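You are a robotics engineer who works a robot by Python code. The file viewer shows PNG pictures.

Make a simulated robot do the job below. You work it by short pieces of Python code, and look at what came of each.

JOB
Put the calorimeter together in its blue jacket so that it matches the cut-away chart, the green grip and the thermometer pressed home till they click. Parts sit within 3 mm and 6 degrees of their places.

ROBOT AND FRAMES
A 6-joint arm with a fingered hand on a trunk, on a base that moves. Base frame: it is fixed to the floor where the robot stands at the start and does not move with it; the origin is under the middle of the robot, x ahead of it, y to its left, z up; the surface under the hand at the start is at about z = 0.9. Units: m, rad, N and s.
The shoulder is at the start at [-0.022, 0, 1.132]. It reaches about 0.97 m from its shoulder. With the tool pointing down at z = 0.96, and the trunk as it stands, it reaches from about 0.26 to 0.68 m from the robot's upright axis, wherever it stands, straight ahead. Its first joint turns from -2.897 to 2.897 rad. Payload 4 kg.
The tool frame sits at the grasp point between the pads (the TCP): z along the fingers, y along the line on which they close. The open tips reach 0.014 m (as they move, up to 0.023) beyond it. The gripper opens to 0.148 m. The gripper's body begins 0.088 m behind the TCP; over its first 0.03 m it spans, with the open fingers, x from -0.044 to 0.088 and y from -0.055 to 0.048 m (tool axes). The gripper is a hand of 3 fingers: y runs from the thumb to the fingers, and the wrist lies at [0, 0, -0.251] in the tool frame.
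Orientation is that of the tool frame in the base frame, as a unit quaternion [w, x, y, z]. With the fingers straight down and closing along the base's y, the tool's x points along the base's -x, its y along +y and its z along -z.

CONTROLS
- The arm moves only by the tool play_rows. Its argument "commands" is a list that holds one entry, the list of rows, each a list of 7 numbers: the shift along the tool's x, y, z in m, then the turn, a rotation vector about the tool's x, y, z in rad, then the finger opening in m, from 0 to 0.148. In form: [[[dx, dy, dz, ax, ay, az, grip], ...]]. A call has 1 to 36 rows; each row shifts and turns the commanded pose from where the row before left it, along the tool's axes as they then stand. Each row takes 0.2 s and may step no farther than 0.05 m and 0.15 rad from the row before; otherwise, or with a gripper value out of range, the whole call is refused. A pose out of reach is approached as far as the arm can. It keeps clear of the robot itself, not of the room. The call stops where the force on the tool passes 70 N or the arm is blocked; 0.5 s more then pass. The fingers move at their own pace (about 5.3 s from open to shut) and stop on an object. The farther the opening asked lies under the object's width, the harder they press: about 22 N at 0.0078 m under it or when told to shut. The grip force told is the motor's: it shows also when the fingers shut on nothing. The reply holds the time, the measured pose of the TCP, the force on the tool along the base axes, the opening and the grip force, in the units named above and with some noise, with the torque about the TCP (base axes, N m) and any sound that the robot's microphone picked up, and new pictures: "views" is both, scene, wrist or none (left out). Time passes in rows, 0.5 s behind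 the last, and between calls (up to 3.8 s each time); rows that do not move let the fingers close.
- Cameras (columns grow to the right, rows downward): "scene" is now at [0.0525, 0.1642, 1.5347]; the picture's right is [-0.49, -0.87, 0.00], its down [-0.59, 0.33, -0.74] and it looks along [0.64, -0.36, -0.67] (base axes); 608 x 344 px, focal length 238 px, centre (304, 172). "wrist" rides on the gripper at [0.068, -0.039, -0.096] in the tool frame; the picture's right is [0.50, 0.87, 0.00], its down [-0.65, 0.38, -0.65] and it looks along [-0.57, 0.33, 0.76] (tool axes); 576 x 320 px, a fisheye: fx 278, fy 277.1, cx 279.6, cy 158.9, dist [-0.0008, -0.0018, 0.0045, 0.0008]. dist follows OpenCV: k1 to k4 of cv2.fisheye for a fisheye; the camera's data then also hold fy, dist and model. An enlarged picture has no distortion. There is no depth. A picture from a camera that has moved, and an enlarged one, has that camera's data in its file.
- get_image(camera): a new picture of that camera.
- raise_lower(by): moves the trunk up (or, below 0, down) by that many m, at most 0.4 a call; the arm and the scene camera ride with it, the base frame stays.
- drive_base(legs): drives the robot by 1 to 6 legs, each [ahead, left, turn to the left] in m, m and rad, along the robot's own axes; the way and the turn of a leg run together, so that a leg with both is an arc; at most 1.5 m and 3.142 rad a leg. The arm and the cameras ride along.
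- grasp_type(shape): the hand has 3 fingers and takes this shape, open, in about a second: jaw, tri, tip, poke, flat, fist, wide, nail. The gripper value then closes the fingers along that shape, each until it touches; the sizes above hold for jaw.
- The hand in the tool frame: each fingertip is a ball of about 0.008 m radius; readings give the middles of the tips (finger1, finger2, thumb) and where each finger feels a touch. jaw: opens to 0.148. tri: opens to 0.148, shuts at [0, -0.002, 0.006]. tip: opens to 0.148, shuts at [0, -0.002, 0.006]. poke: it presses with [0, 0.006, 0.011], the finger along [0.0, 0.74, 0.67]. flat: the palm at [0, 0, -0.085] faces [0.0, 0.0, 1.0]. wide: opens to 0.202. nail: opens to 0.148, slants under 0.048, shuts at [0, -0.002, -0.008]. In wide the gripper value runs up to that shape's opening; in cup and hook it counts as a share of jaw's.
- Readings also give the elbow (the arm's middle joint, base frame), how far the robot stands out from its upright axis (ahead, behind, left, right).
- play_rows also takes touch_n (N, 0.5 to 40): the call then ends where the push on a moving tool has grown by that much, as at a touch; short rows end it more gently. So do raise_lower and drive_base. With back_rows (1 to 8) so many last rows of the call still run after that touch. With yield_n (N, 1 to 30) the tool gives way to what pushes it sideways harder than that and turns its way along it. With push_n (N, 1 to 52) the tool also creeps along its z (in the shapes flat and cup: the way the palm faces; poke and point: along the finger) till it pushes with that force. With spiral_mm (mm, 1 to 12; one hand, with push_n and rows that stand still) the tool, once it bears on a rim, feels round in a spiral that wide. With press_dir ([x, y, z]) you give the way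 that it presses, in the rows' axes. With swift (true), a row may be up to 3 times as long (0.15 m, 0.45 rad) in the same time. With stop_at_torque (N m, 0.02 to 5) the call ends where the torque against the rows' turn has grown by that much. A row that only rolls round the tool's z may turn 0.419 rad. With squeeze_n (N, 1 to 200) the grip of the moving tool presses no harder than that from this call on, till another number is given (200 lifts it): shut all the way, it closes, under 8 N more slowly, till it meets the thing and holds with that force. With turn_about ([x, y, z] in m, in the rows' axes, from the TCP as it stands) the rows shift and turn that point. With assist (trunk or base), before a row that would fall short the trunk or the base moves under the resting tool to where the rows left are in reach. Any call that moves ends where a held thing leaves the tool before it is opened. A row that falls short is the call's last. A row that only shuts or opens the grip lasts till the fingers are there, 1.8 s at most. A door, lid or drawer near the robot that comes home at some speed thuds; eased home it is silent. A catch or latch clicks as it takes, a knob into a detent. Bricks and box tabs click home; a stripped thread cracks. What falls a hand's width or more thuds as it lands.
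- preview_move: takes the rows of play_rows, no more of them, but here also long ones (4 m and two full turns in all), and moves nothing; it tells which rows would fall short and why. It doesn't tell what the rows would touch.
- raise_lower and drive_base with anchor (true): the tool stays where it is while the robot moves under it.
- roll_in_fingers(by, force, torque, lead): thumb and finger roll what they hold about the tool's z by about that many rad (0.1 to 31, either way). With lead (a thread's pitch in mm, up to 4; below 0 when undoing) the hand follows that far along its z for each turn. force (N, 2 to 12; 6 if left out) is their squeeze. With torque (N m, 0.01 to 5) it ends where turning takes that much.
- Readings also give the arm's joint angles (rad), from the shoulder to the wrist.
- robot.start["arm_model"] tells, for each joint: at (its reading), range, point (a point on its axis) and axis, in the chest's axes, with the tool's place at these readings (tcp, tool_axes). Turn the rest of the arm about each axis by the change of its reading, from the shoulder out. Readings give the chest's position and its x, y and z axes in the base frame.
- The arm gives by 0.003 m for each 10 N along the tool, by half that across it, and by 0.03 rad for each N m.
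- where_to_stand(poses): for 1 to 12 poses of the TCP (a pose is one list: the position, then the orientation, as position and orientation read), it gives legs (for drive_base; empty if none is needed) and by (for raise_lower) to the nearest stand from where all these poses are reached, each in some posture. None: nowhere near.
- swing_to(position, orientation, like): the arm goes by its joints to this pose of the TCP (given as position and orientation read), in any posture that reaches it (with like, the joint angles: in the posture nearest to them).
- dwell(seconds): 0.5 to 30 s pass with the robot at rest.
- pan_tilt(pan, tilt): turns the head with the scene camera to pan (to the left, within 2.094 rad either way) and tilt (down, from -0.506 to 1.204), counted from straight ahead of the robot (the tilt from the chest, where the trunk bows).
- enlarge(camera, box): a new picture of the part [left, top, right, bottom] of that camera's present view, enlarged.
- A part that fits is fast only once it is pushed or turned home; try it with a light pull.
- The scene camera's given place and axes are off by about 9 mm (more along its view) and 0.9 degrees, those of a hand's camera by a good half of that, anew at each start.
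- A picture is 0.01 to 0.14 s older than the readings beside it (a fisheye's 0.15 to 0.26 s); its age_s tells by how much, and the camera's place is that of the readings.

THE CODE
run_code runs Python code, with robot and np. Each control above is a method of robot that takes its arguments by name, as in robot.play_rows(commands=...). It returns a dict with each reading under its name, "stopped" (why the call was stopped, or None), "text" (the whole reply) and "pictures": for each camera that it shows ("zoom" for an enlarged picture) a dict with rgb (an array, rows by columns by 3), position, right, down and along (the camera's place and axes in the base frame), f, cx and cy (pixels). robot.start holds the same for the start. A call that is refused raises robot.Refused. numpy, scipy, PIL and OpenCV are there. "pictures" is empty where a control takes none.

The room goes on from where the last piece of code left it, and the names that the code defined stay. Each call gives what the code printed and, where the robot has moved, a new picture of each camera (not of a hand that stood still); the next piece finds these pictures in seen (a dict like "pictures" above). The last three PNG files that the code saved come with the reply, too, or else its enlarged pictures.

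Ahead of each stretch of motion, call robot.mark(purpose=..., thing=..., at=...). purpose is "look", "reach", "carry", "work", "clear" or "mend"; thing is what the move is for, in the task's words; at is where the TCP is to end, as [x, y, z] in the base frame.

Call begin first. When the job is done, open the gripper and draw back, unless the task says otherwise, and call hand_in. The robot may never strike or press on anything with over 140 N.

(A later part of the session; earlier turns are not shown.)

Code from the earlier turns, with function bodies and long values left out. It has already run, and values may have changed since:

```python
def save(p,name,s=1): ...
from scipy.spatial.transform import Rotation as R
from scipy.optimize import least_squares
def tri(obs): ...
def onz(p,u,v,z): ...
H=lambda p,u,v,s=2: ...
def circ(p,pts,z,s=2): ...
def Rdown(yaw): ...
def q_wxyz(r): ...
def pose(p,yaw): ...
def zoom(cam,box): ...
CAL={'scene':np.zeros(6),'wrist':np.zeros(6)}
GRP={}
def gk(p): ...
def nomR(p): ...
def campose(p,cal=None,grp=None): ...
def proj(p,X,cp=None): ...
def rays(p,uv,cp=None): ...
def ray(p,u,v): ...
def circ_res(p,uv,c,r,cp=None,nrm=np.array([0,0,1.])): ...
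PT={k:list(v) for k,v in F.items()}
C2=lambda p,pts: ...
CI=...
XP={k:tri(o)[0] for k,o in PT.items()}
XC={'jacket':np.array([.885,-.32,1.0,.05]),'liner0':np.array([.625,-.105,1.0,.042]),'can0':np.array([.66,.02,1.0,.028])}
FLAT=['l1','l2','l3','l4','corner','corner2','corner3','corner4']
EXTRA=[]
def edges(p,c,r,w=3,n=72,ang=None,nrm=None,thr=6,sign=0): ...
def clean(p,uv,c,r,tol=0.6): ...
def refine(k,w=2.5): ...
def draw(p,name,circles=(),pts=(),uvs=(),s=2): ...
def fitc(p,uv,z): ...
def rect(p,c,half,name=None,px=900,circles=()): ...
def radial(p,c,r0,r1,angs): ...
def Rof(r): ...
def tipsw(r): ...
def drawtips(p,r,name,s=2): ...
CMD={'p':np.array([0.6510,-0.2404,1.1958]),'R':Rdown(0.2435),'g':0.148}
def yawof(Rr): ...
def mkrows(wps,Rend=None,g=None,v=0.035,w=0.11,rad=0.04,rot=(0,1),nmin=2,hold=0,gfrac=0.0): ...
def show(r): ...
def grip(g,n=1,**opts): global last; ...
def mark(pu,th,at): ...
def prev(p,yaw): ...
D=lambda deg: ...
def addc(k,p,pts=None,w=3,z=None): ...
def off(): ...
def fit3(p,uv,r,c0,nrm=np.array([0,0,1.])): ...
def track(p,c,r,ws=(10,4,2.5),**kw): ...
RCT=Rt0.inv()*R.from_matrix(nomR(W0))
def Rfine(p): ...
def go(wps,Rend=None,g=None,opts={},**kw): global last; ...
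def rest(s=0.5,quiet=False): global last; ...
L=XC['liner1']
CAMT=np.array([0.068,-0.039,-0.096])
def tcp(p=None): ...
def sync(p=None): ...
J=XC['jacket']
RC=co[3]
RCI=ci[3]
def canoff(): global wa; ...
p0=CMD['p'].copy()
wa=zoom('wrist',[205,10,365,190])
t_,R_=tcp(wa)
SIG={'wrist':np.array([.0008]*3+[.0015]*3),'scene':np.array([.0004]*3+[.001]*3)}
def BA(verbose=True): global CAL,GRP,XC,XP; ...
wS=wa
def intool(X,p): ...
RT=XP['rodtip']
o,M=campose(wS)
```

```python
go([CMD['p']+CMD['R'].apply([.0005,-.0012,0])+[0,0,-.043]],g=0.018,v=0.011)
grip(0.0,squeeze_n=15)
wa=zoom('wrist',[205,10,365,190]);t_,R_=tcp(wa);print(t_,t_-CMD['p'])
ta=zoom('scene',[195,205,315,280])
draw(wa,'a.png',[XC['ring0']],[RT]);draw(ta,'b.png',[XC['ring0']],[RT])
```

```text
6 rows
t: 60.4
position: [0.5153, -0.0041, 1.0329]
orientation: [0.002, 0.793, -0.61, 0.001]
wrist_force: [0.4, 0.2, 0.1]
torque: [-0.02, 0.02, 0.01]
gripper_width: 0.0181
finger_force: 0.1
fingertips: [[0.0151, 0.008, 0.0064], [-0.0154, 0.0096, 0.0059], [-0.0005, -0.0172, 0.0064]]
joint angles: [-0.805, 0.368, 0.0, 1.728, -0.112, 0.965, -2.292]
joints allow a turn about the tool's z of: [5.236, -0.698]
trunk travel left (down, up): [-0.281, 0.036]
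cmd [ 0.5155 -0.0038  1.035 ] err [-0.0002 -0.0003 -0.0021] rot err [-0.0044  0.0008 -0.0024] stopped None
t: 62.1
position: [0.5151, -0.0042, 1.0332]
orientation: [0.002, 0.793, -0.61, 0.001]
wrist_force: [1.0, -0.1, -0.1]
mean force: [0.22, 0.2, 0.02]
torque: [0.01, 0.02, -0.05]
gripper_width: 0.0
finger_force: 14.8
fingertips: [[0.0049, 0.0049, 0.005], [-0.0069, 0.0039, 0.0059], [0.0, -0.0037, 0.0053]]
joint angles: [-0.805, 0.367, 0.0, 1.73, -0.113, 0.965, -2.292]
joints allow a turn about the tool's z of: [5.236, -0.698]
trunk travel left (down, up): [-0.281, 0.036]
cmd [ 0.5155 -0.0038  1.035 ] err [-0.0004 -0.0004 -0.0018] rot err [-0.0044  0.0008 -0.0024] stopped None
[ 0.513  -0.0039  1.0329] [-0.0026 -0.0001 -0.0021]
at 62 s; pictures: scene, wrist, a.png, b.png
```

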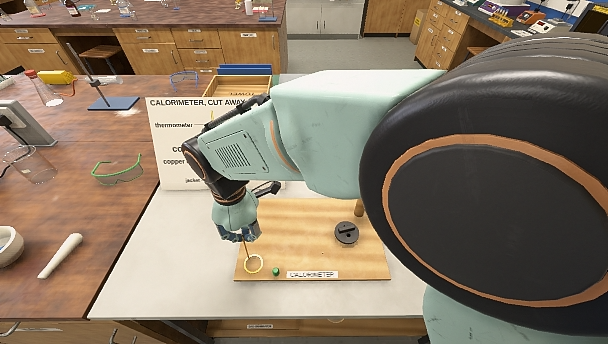

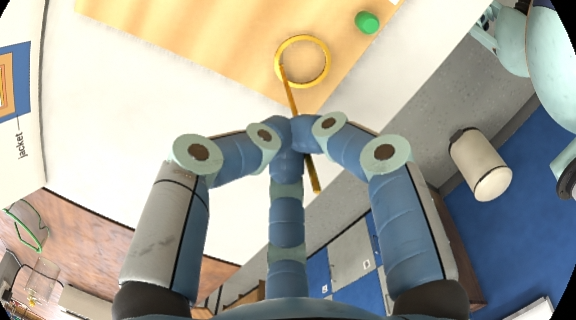

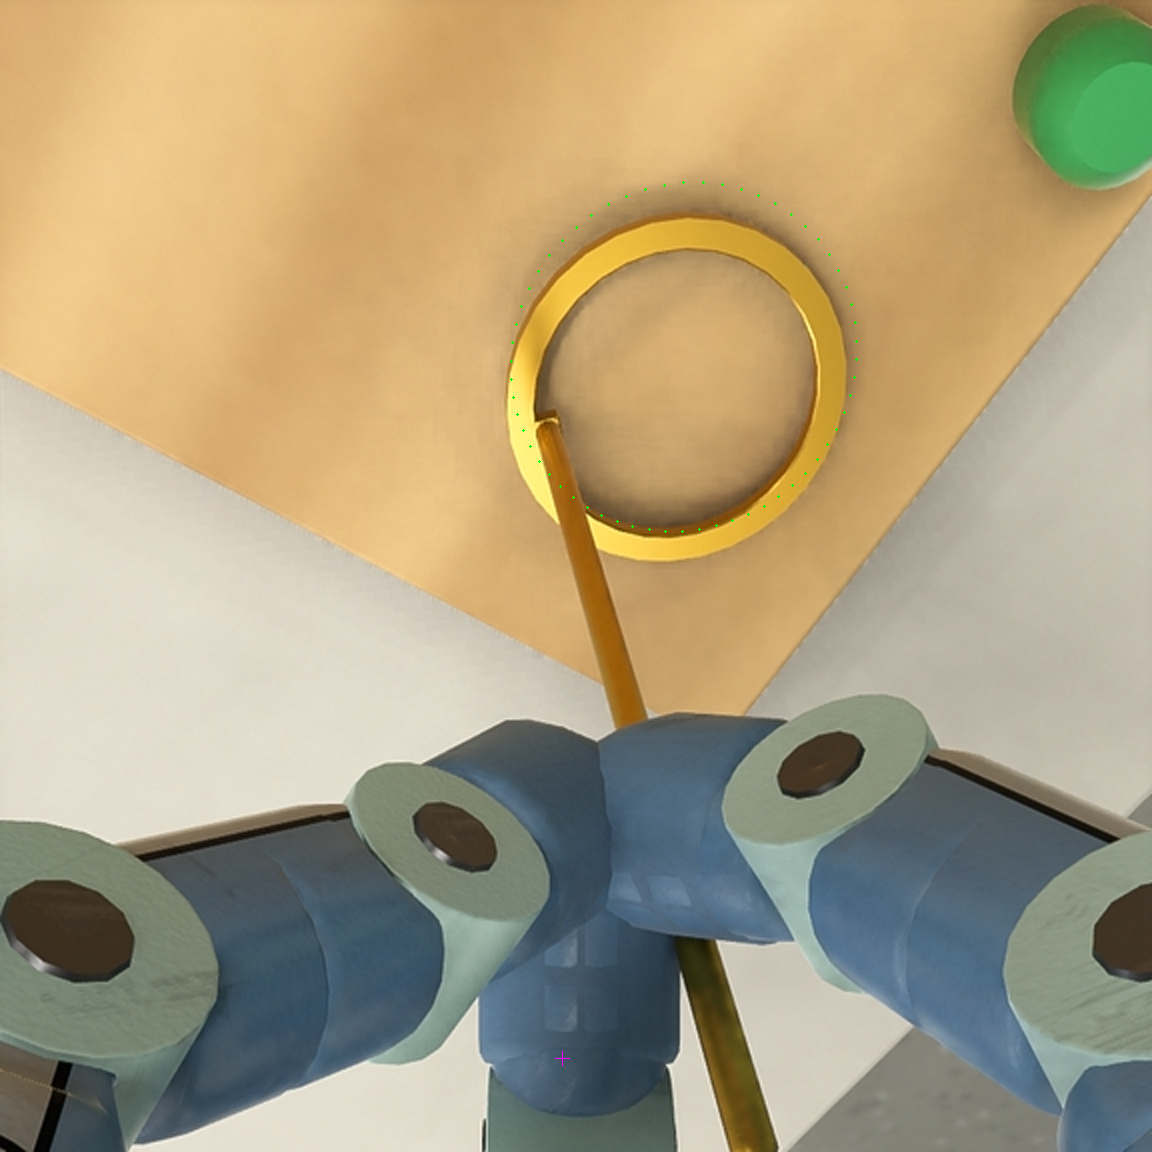

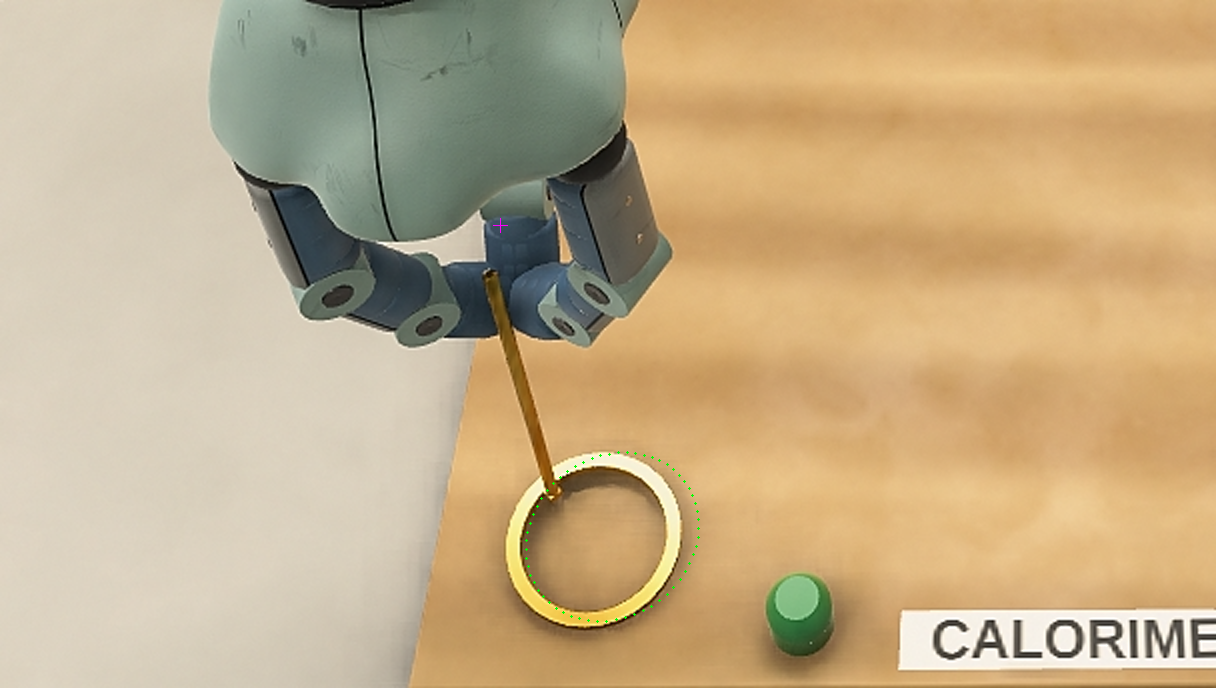

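```python
rest()
wa=zoom('wrist',[195,15,395,215]);save(wa,'a.png',2)
```

```text
t: 62.7
position: [0.5151, -0.0043, 1.0332]
orientation: [0.002, 0.793, -0.61, 0.001]
wrist_force: [-0.3, -0.4, 0.2]
mean force: [0.19, -0.54, 0.37]
torque: [0.0, -0.02, 0.04]
gripper_width: 0.0
finger_force: 3.2
fingertips: [[0.0067, 0.0051, 0.006], [-0.0073, 0.0043, 0.0066], [0.0001, -0.0045, 0.0053]]
joint angles: [-0.805, 0.367, 0.0, 1.73, -0.113, 0.965, -2.292]
trunk travel left (down, up): [-0.281, 0.036]
cmd [ 0.5155 -0.0038  1.035 ] err [-0.0004 -0.0005 -0.0018] rot err [-0.0044  0.0008 -0.0024] stopped None
at 63 s; pictures: scene, wrist, a.png
```

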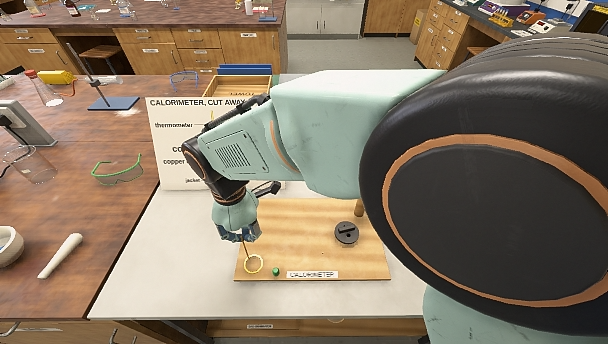

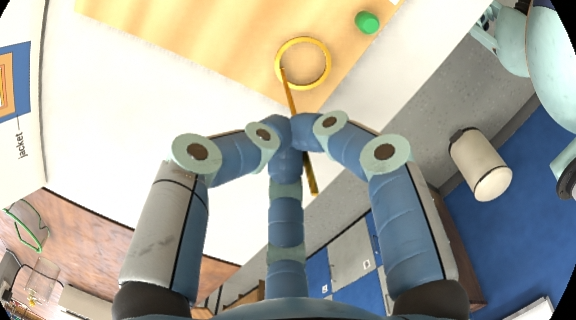

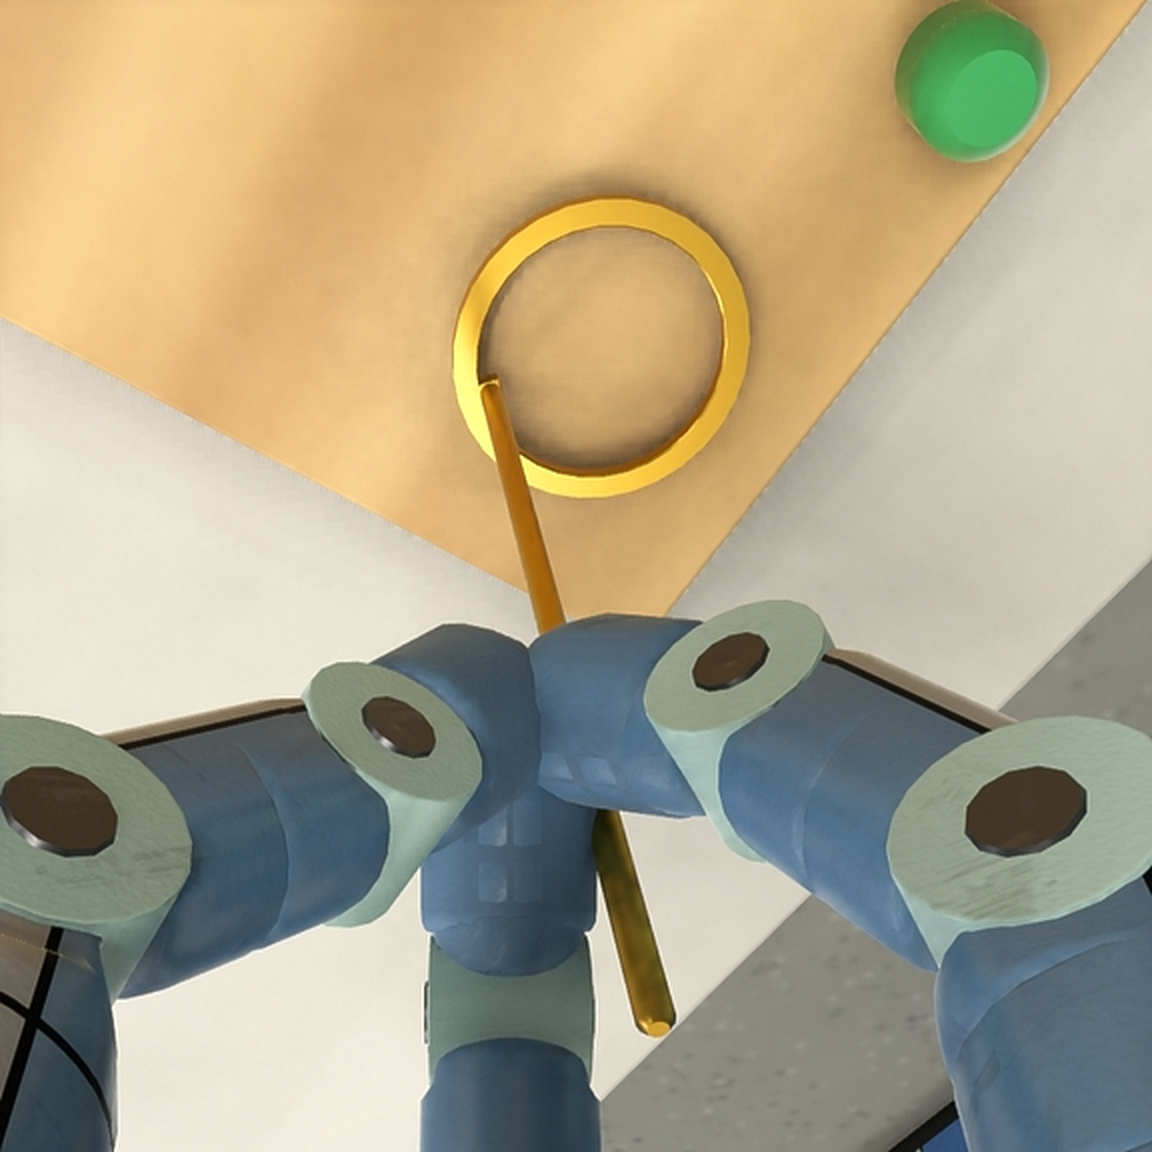

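```python
mark('mend','ring stirrer',CMD['p'])
last=robot.play_rows(commands=[[[0,0,0,0,0,0,g] for g in (0.006,0.012,0.016,0.02)]]);CMD['g']=0.02
rest(1.0)
wa=zoom('wrist',[195,15,395,215]);ta=zoom('scene',[195,205,315,280])
draw(wa,'a.png',[XC['ring0']],[RT,XP['griptop']]);draw(ta,'b.png',[XC['ring0']],[RT])
```

```text
t: 64.9
position: [0.5151, -0.0043, 1.0332]
orientation: [0.002, 0.792, -0.61, 0.001]
wrist_force: [-0.4, 0.1, 0.1]
mean force: [-0.02, 0.16, 0.07]
torque: [0.01, -0.02, -0.03]
gripper_width: 0.0205
finger_force: 0.2
fingertips: [[0.0162, 0.0082, 0.0066], [-0.0159, 0.009, 0.0056], [-0.0005, -0.0177, 0.0064]]
joint angles: [-0.805, 0.367, 0.0, 1.73, -0.113, 0.965, -2.292]
trunk travel left (down, up): [-0.281, 0.036]
cmd [ 0.5155 -0.0038  1.035 ] err [-0.0004 -0.0005 -0.0018] rot err [-0.0044  0.0008 -0.0036] stopped None
at 65 s; pictures: scene, wrist, a.png, b.png
```

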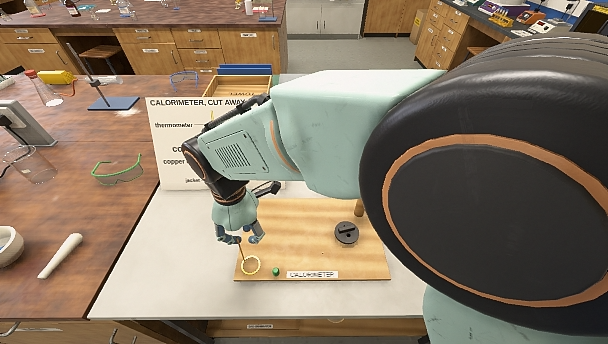

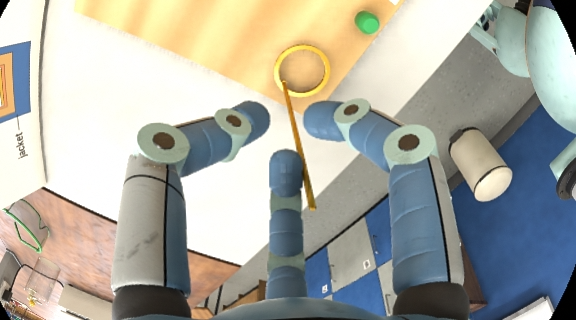

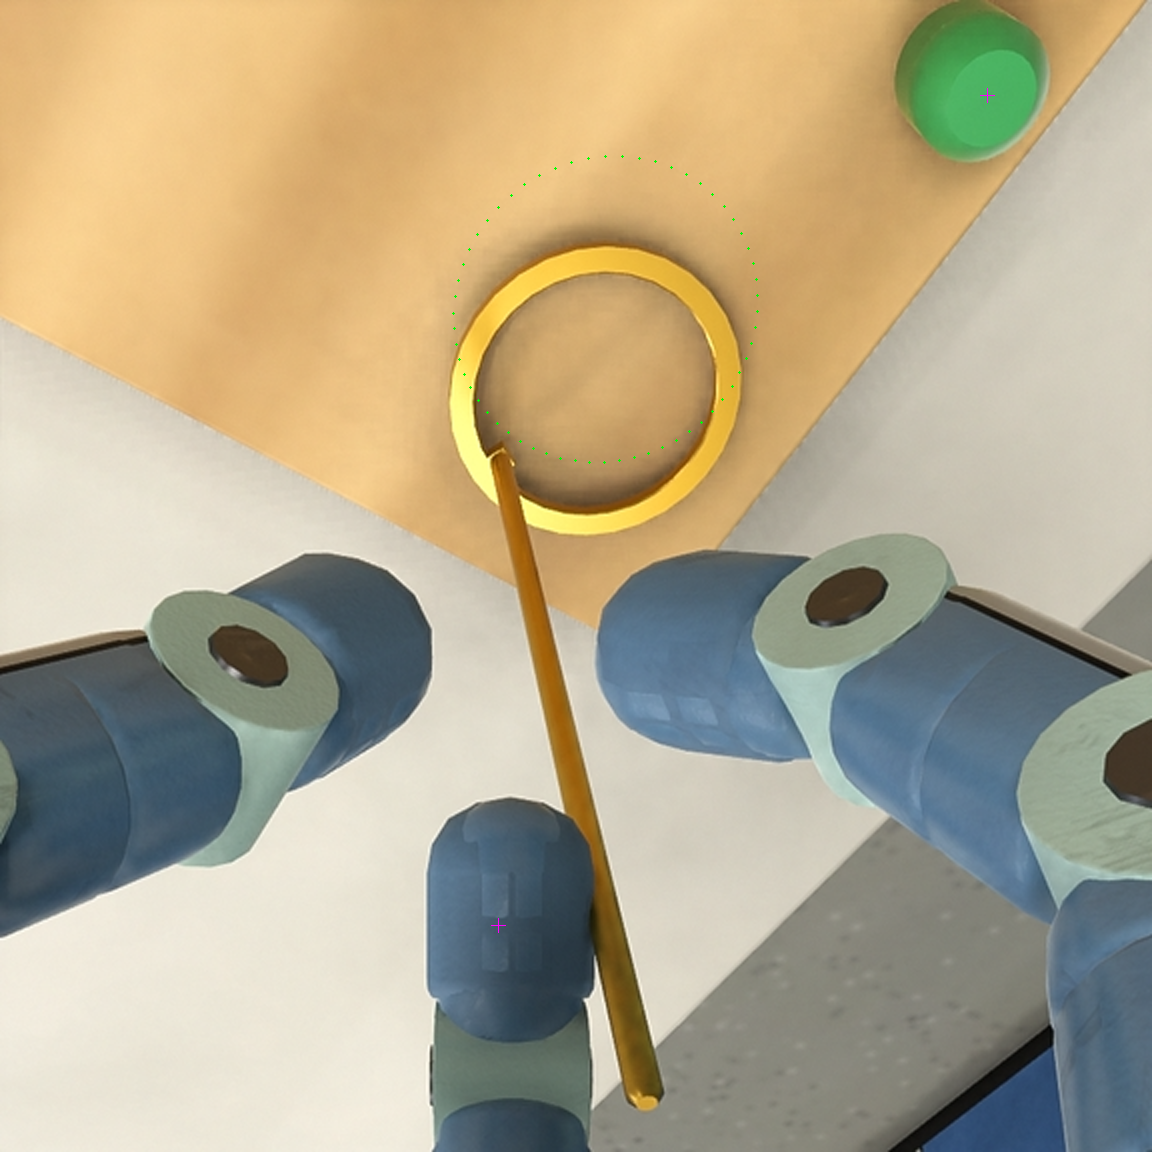

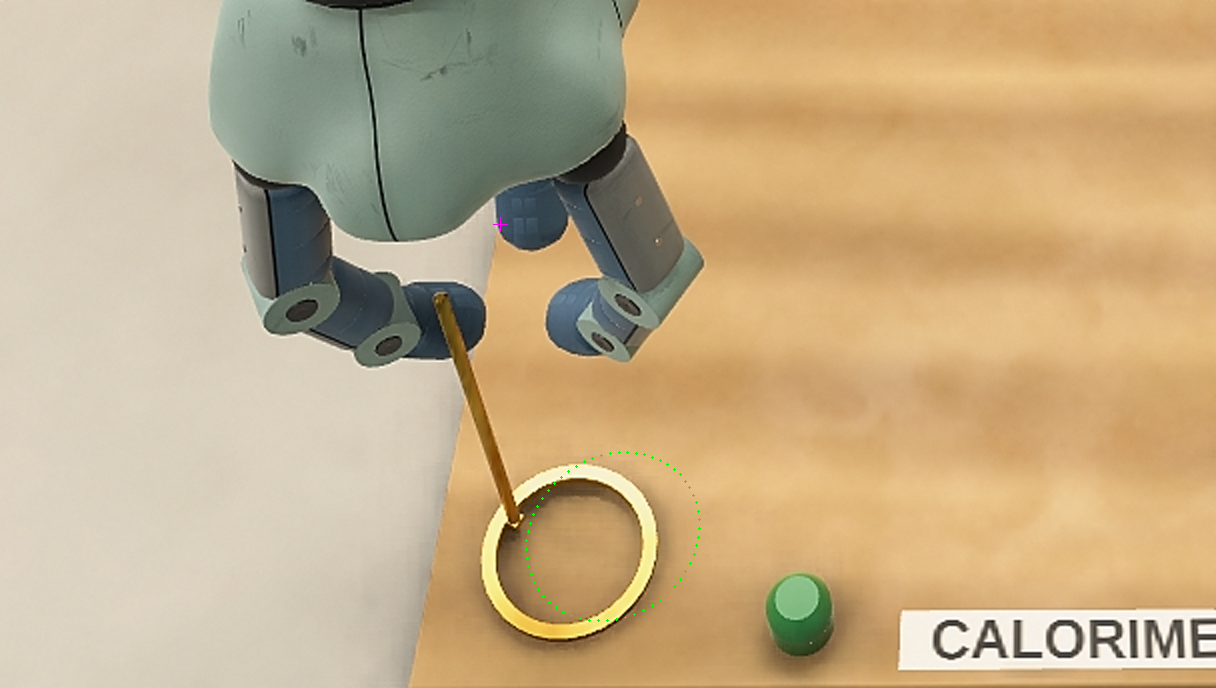

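```python
a,e1=tri([H(wa,647,1102),H(ta,440,297)]);b,e2=tri([H(wa,501,460),H(ta,514,520)])
print(a,e1,b,e2,intool(a,wa),intool(b,wa),np.linalg.norm(a-b))
m=a+(b-a)*(a[2]-1.027)/(a[2]-b[2]);print(intool(m,wa))
```

```text
[0.4906 0.0015 1.0559] [np.float64(0.0003265401539157312), np.float64(0.00032654015391564054)] [0.496  0.0123 0.9138] [np.float64(0.00022889822357695323), np.float64(0.0002288982235769838)] [-0.0108  0.0202 -0.023 ] [-0.0204  0.0121  0.1191] 0.142661094683752
[-0.0128  0.0186  0.0059]
at 65 s; pictures: none, as the robot has not moved
```

```python
p0=CMD['p'].copy();T=lambda x,y,z=0:p0+CMD['R'].apply([x,y,z])
mark('mend','ring stirrer',T(-.0204,.0121))
go([T(-.0085,-.0105),T(-.018,-.005)],g=0.03,v=0.004,rad=.003,gfrac=.62,hold=3)
wa=zoom('wrist',[195,15,395,215]);ta=zoom('scene',[195,205,315,280])
draw(wa,'a.png',[],[XP['griptop']]);draw(ta,'b.png')
```

```text
11 rows
t: 67.2
position: [0.5145, 0.0145, 1.0326]
orientation: [0.002, 0.793, -0.61, 0.001]
wrist_force: [0.2, 0.0, -0.7]
mean force: [-0.06, -0.1, -0.21]
torque: [0.0, 0.02, 0.01]
gripper_width: 0.0299
finger_force: 0.1
fingertips: [[0.02, 0.01, 0.0055], [-0.0201, 0.0106, 0.0058], [0.0006, -0.0231, 0.0062]]
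joint angles: [-0.822, 0.407, 0.0, 1.665, -0.112, 0.991, -2.276]
joints allow a turn about the tool's z of: [5.236, -0.698]
trunk travel left (down, up): [-0.281, 0.036]
cmd [0.5157 0.0149 1.035 ] err [-0.0012 -0.0004 -0.0024] rot err [-0.0044  0.0008 -0.0024] stopped None
at 67 s; pictures: scene, wrist, a.png, b.png
```

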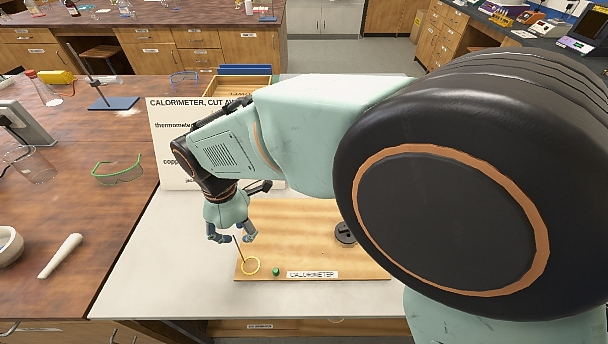

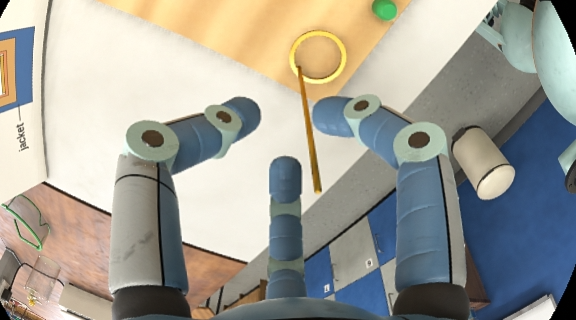

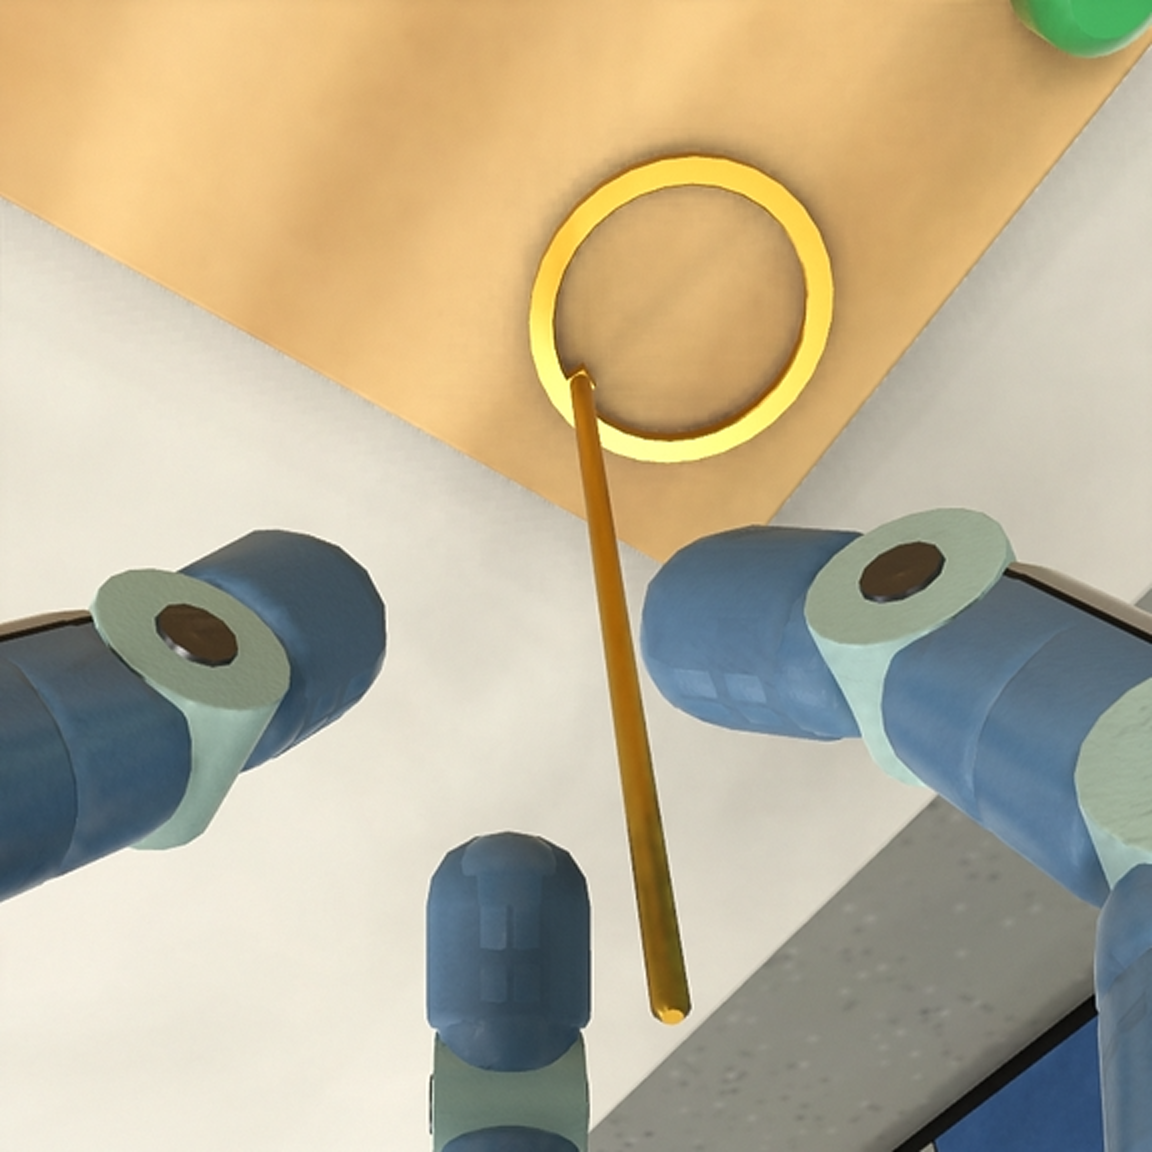

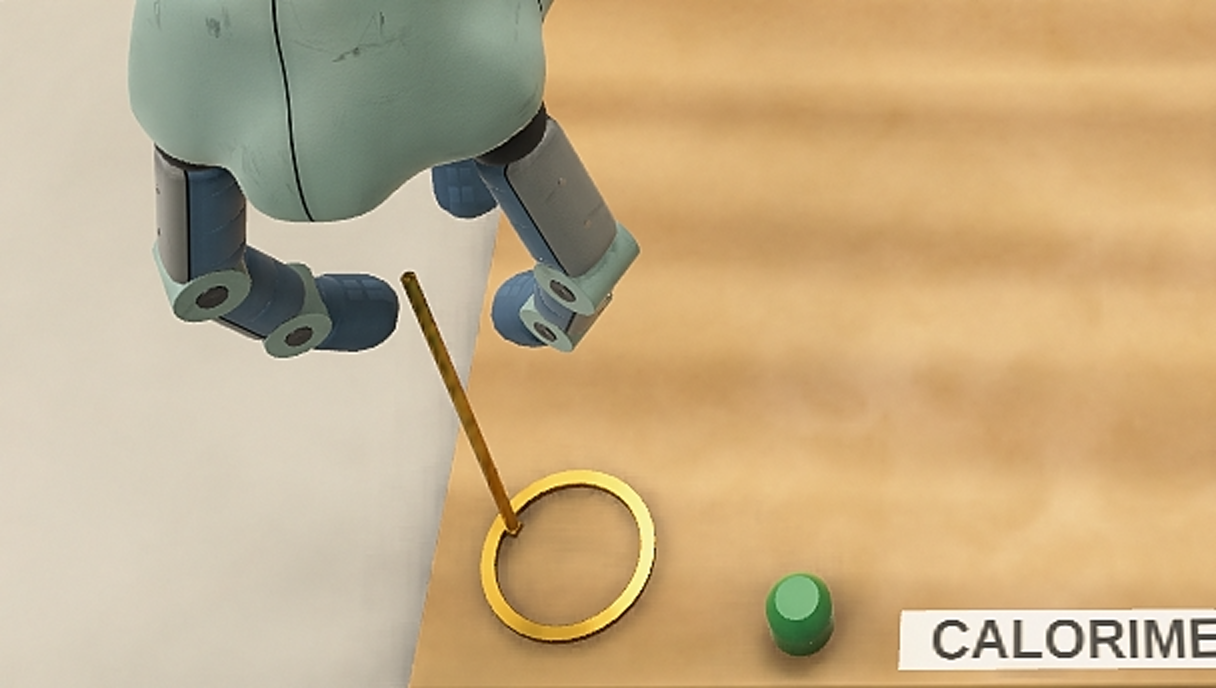

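```python
a,e1=tri([H(wa,673,1016),H(ta,407,275)]);b,e2=tri([H(wa,581,380),H(ta,513,527)])
print(a,e1,b,e2,intool(a,wa),intool(b,wa))
a2=onz(*H(wa,673,1016),1.0526);b2=onz(*H(wa,581,380),0.9105);print(intool(a2,wa),intool(b2,wa))
rg=fitc(*C2(wa,[(529,320),(695,155),(833,290),(670,462)]),0.9105);print(rg,np.degrees(np.arctan2(*(b2-rg[:3])[1::-1])))
m=(intool(a2,wa)+intool(b2,wa)+intool(a,wa))/3
go([CMD['p']+CMD['R'].apply([m[0]-.0003,m[1]-.0003,0])],v=0.005,g=0.024)
grip(0.010,n=2)
wa=zoom('wrist',[225,45,345,205]);ta=zoom('scene',[195,215,297,280])
draw(wa,'a.png');drawtips(ta,last,'b.png')
```

```text
[0.4956 0.0131 1.0533] [np.float64(5.34959077831625e-05), np.float64(5.3495907783261534e-05)] [0.4956 0.0133 0.9097] [np.float64(2.4264894663479663e-05), np.float64(2.4264894663449905e-05)] [-0.0024  0.0179 -0.0198] [-0.003   0.0177  0.1238]
[-0.0031  0.0185 -0.019 ] [-0.0028  0.0175  0.1231]
[ 0.4918 -0.005   0.9105  0.0247] 77.48623578897238
6 rows
t: 68.6
position: [0.4979, 0.0145, 1.0331]
orientation: [0.0, 0.793, -0.61, 0.001]
wrist_force: [-0.7, -0.4, -0.5]
torque: [-0.05, -0.02, 0.0]
gripper_width: 0.0231
finger_force: 0.0
fingertips: [[0.0169, 0.01, 0.0056], [-0.018, 0.0101, 0.0059], [-0.0001, -0.0211, 0.0058]]
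joint angles: [-0.852, 0.386, 0.0, 1.702, -0.117, 0.979, -2.243]
joints allow a turn about the tool's z of: [5.236, -0.698]
trunk travel left (down, up): [-0.281, 0.036]
cmd [0.4979 0.0132 1.035 ] err [ 0.      0.0013 -0.0019] rot err [-0.0012 -0.0016 -0.0024] stopped None
t: 69.9
position: [0.498, 0.0144, 1.033]
orientation: [0.002, 0.793, -0.61, 0.001]
wrist_force: [0.8, 0.6, -0.1]
mean force: [0.01, 0.09, -0.06]
torque: [-0.01, -0.03, 0.0]
gripper_width: 0.0094
finger_force: 0.1
fingertips: [[0.0097, 0.0063, 0.0067], [-0.0109, 0.0061, 0.0068], [0.0005, -0.0132, 0.0056]]
joint angles: [-0.85, 0.386, 0.0, 1.7, -0.117, 0.979, -2.244]
joints allow a turn about the tool's z of: [5.236, -0.698]
trunk travel left (down, up): [-0.281, 0.036]
cmd [0.4979 0.0132 1.035 ] err [ 0.0001  0.0012 -0.002 ] rot err [-0.0044  0.0008 -0.0024] stopped None
at 70 s; pictures: scene, wrist, a.png, b.png
```

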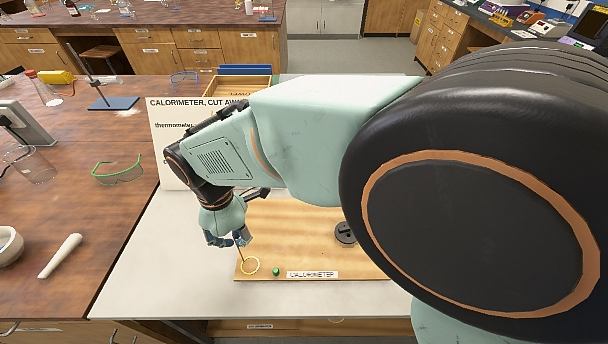

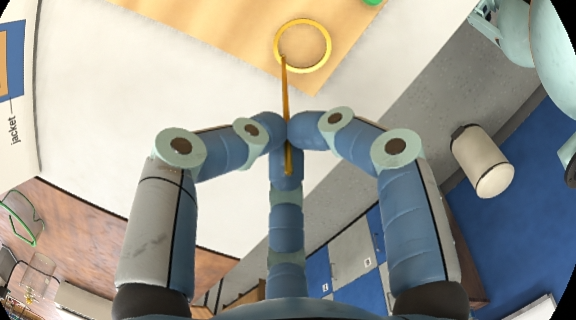

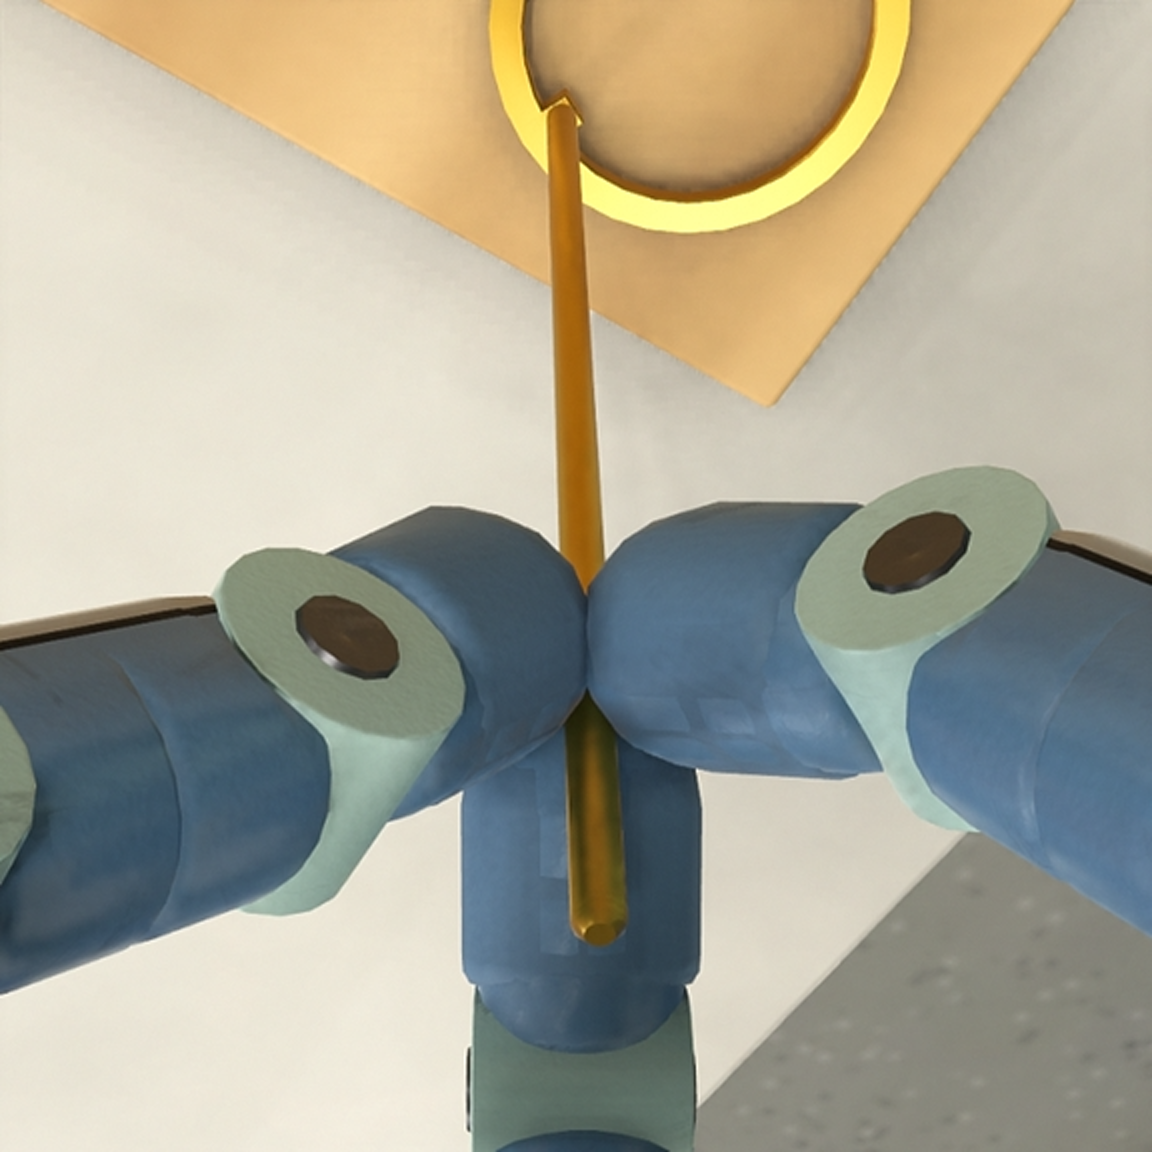

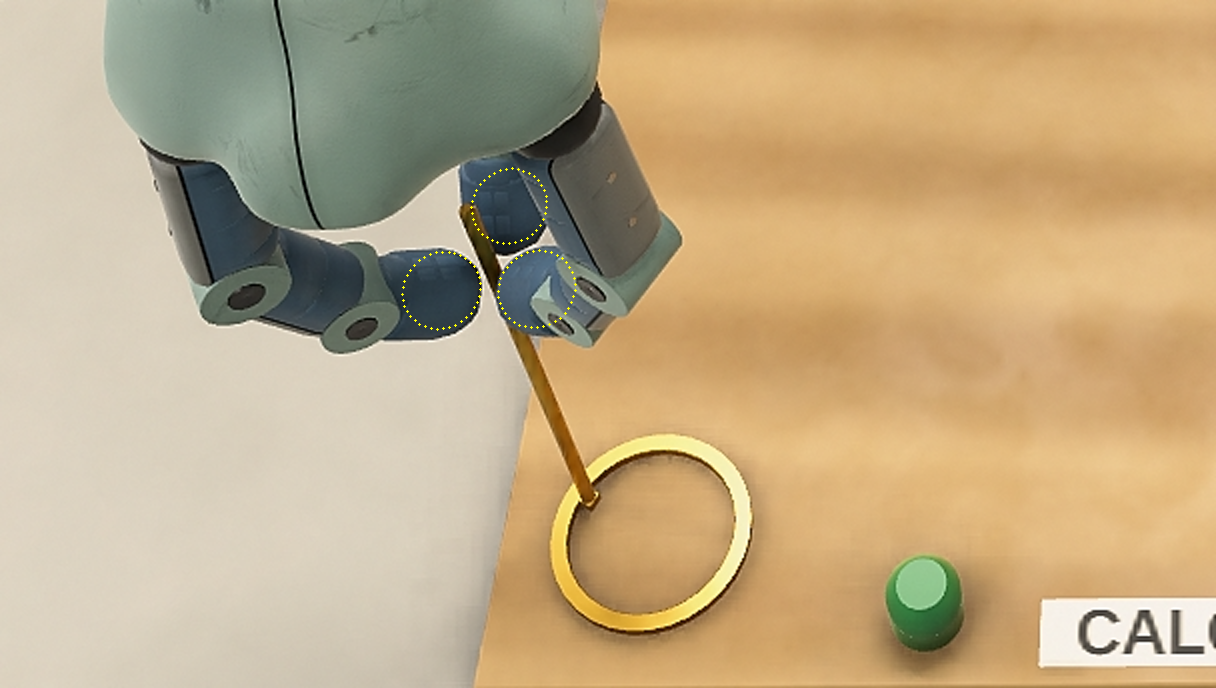

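```python
print(intool(onz(*H(wa,599,935),1.0526),wa))
grip(0.0035,n=3,squeeze_n=4)
wa=zoom('wrist',[225,45,345,205]);ta=zoom('scene',[195,215,297,280])
draw(wa,'a.png');drawtips(ta,last,'b.png')
```

```text
[-0.0012  0.0018 -0.0173]
t: 71.2
position: [0.498, 0.0144, 1.0329]
orientation: [0.002, 0.793, -0.61, 0.001]
wrist_force: [-0.9, 0.6, -0.5]
mean force: [0.21, -0.23, -0.05]
torque: [0.0, 0.0, -0.03]
gripper_width: 0.0084
finger_force: 4.2
fingertips: [[0.0073, 0.0039, 0.0047], [-0.0088, 0.0038, 0.004], [0.0001, -0.0089, 0.004]]
touch: [[0.0011, 0.0006, 0.0039], [-0.0025, -0.0003, 0.0037], [0.0, -0.0029, 0.0042]]
joint angles: [-0.85, 0.386, 0.0, 1.7, -0.117, 0.979, -2.244]
joints allow a turn about the tool's z of: [5.236, -0.698]
trunk travel left (down, up): [-0.281, 0.036]
cmd [0.4979 0.0132 1.035 ] err [ 0.0001  0.0012 -0.0021] rot err [-0.0044  0.0008 -0.0024] stopped None
at 71 s; pictures: scene, wrist, a.png, b.png
```

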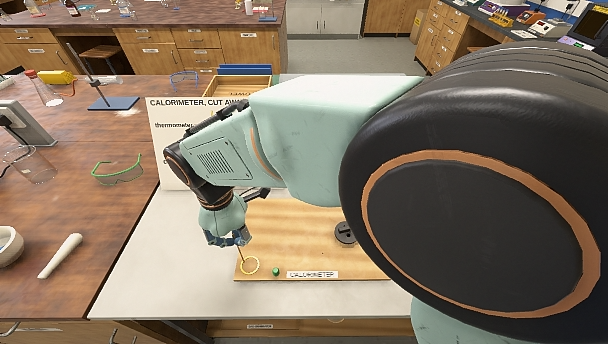

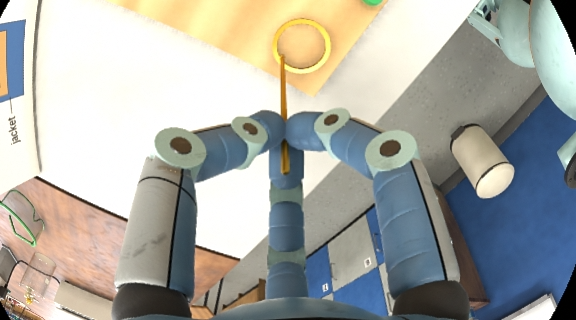

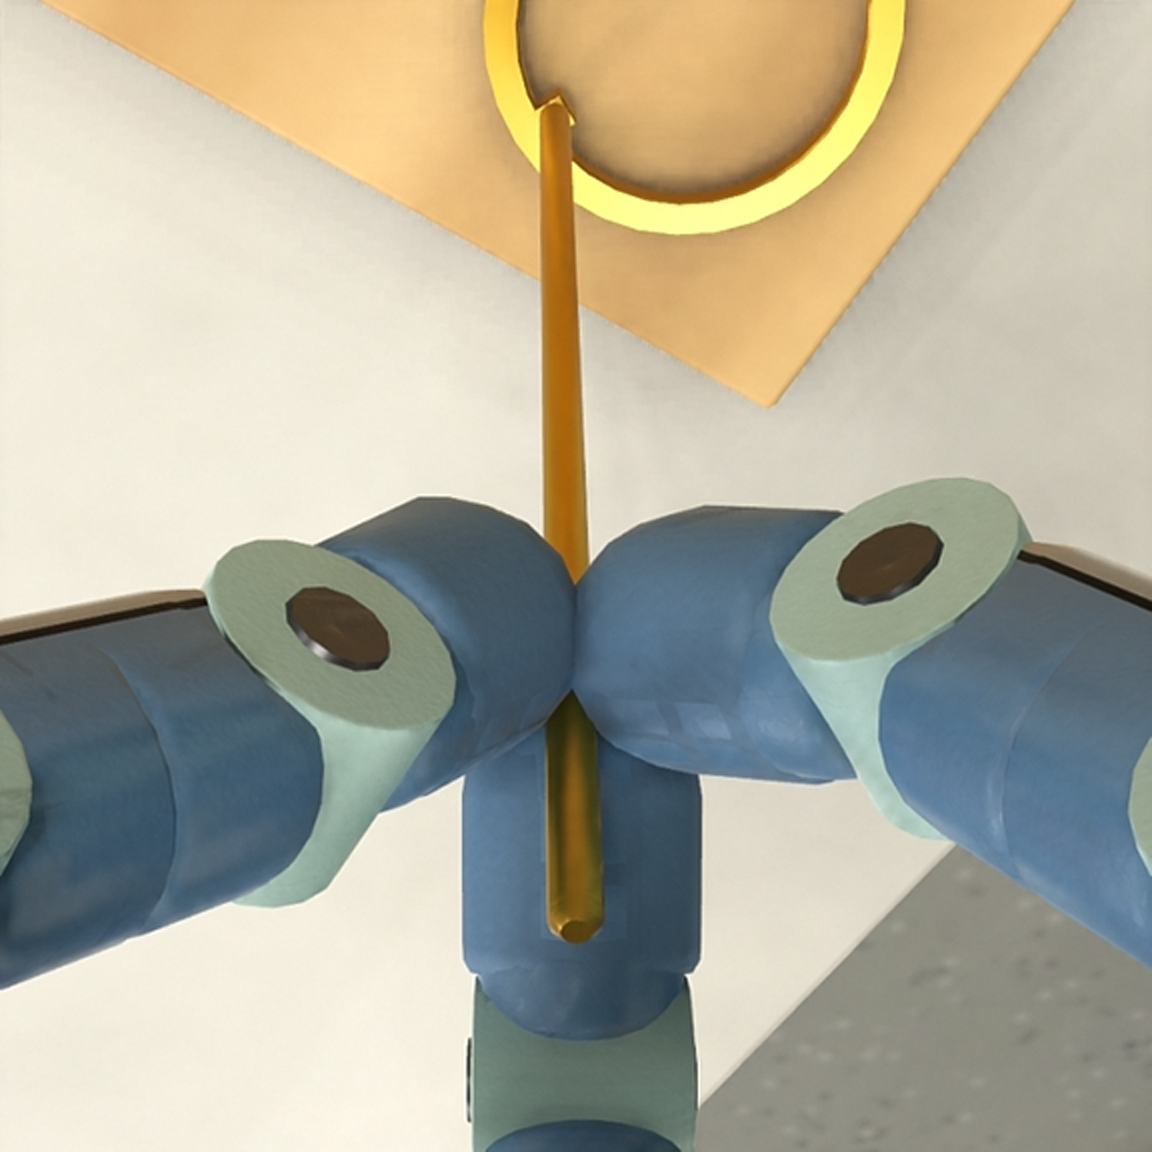

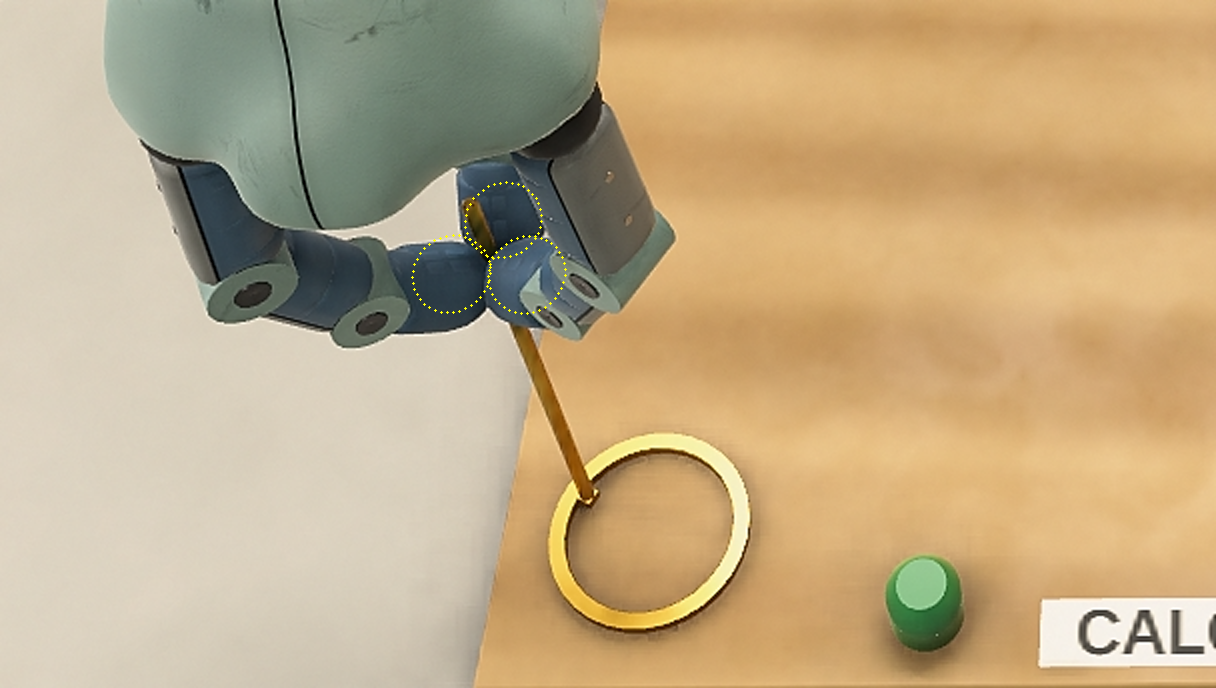

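```python
RR=0.0246
def ringpose(guess_tool):
    p=zoom('wrist',[215,0,365,190]);t_,R_=tcp(p)
    c,e,uv=track(p,t_+R_.apply(guess_tool),RR,ws=(5,3,2));h=intool(c,p);print('ring',c,round(e,2),'in tool',h)
    return p,c,h
wa,c,h=ringpose(intool(rg[:3],wa))
J=XC['jacket']
mark('carry','ring stirrer',[J[0]+.017,J[1]-.008,1.06])
go([CMD['p']+[0,0,.018]],v=0.006,hold=3)
wa,c,h=ringpose(h)
rest(1.0,True)
wa,c,h=ringpose(h)
draw(wa,'a.png',[np.r_[c,RR]])
```

```text
ring [ 0.4915 -0.0036  0.911 ] 0.11 in tool [0.0147 0.0089 0.1242]
9 rows
t: 73.2
position: [0.4976, 0.0142, 1.0507]
orientation: [0.002, 0.793, -0.61, 0.001]
wrist_force: [0.0, -0.2, 0.3]
mean force: [-0.4, 0.41, -0.05]
torque: [0.02, -0.01, 0.03]
gripper_width: 0.008
finger_force: 4.1
fingertips: [[0.0073, 0.0039, 0.0047], [-0.0077, 0.0044, 0.004], [0.0001, -0.0089, 0.004]]
touch: [[0.001, 0.0002, 0.0044], [-0.0024, 0.0006, 0.0043], [0.0007, -0.0031, 0.005]]
joint angles: [-0.855, 0.365, 0.0, 1.681, -0.113, 1.021, -2.244]
joints allow a turn about the tool's z of: [5.236, -0.698]
trunk travel left (down, up): [-0.281, 0.036]
cmd [0.4979 0.0132 1.053 ] err [-0.0003  0.001  -0.0023] rot err [-0.0044  0.0008 -0.0024] stopped None
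ring [ 0.4915 -0.0025  0.9219] 0.88 in tool [0.0135 0.009  0.1292]
ring [ 0.4942 -0.0012  0.9267] 0.19 in tool [0.013  0.0061 0.1245]
at 74 s; pictures: scene, wrist, a.png
```

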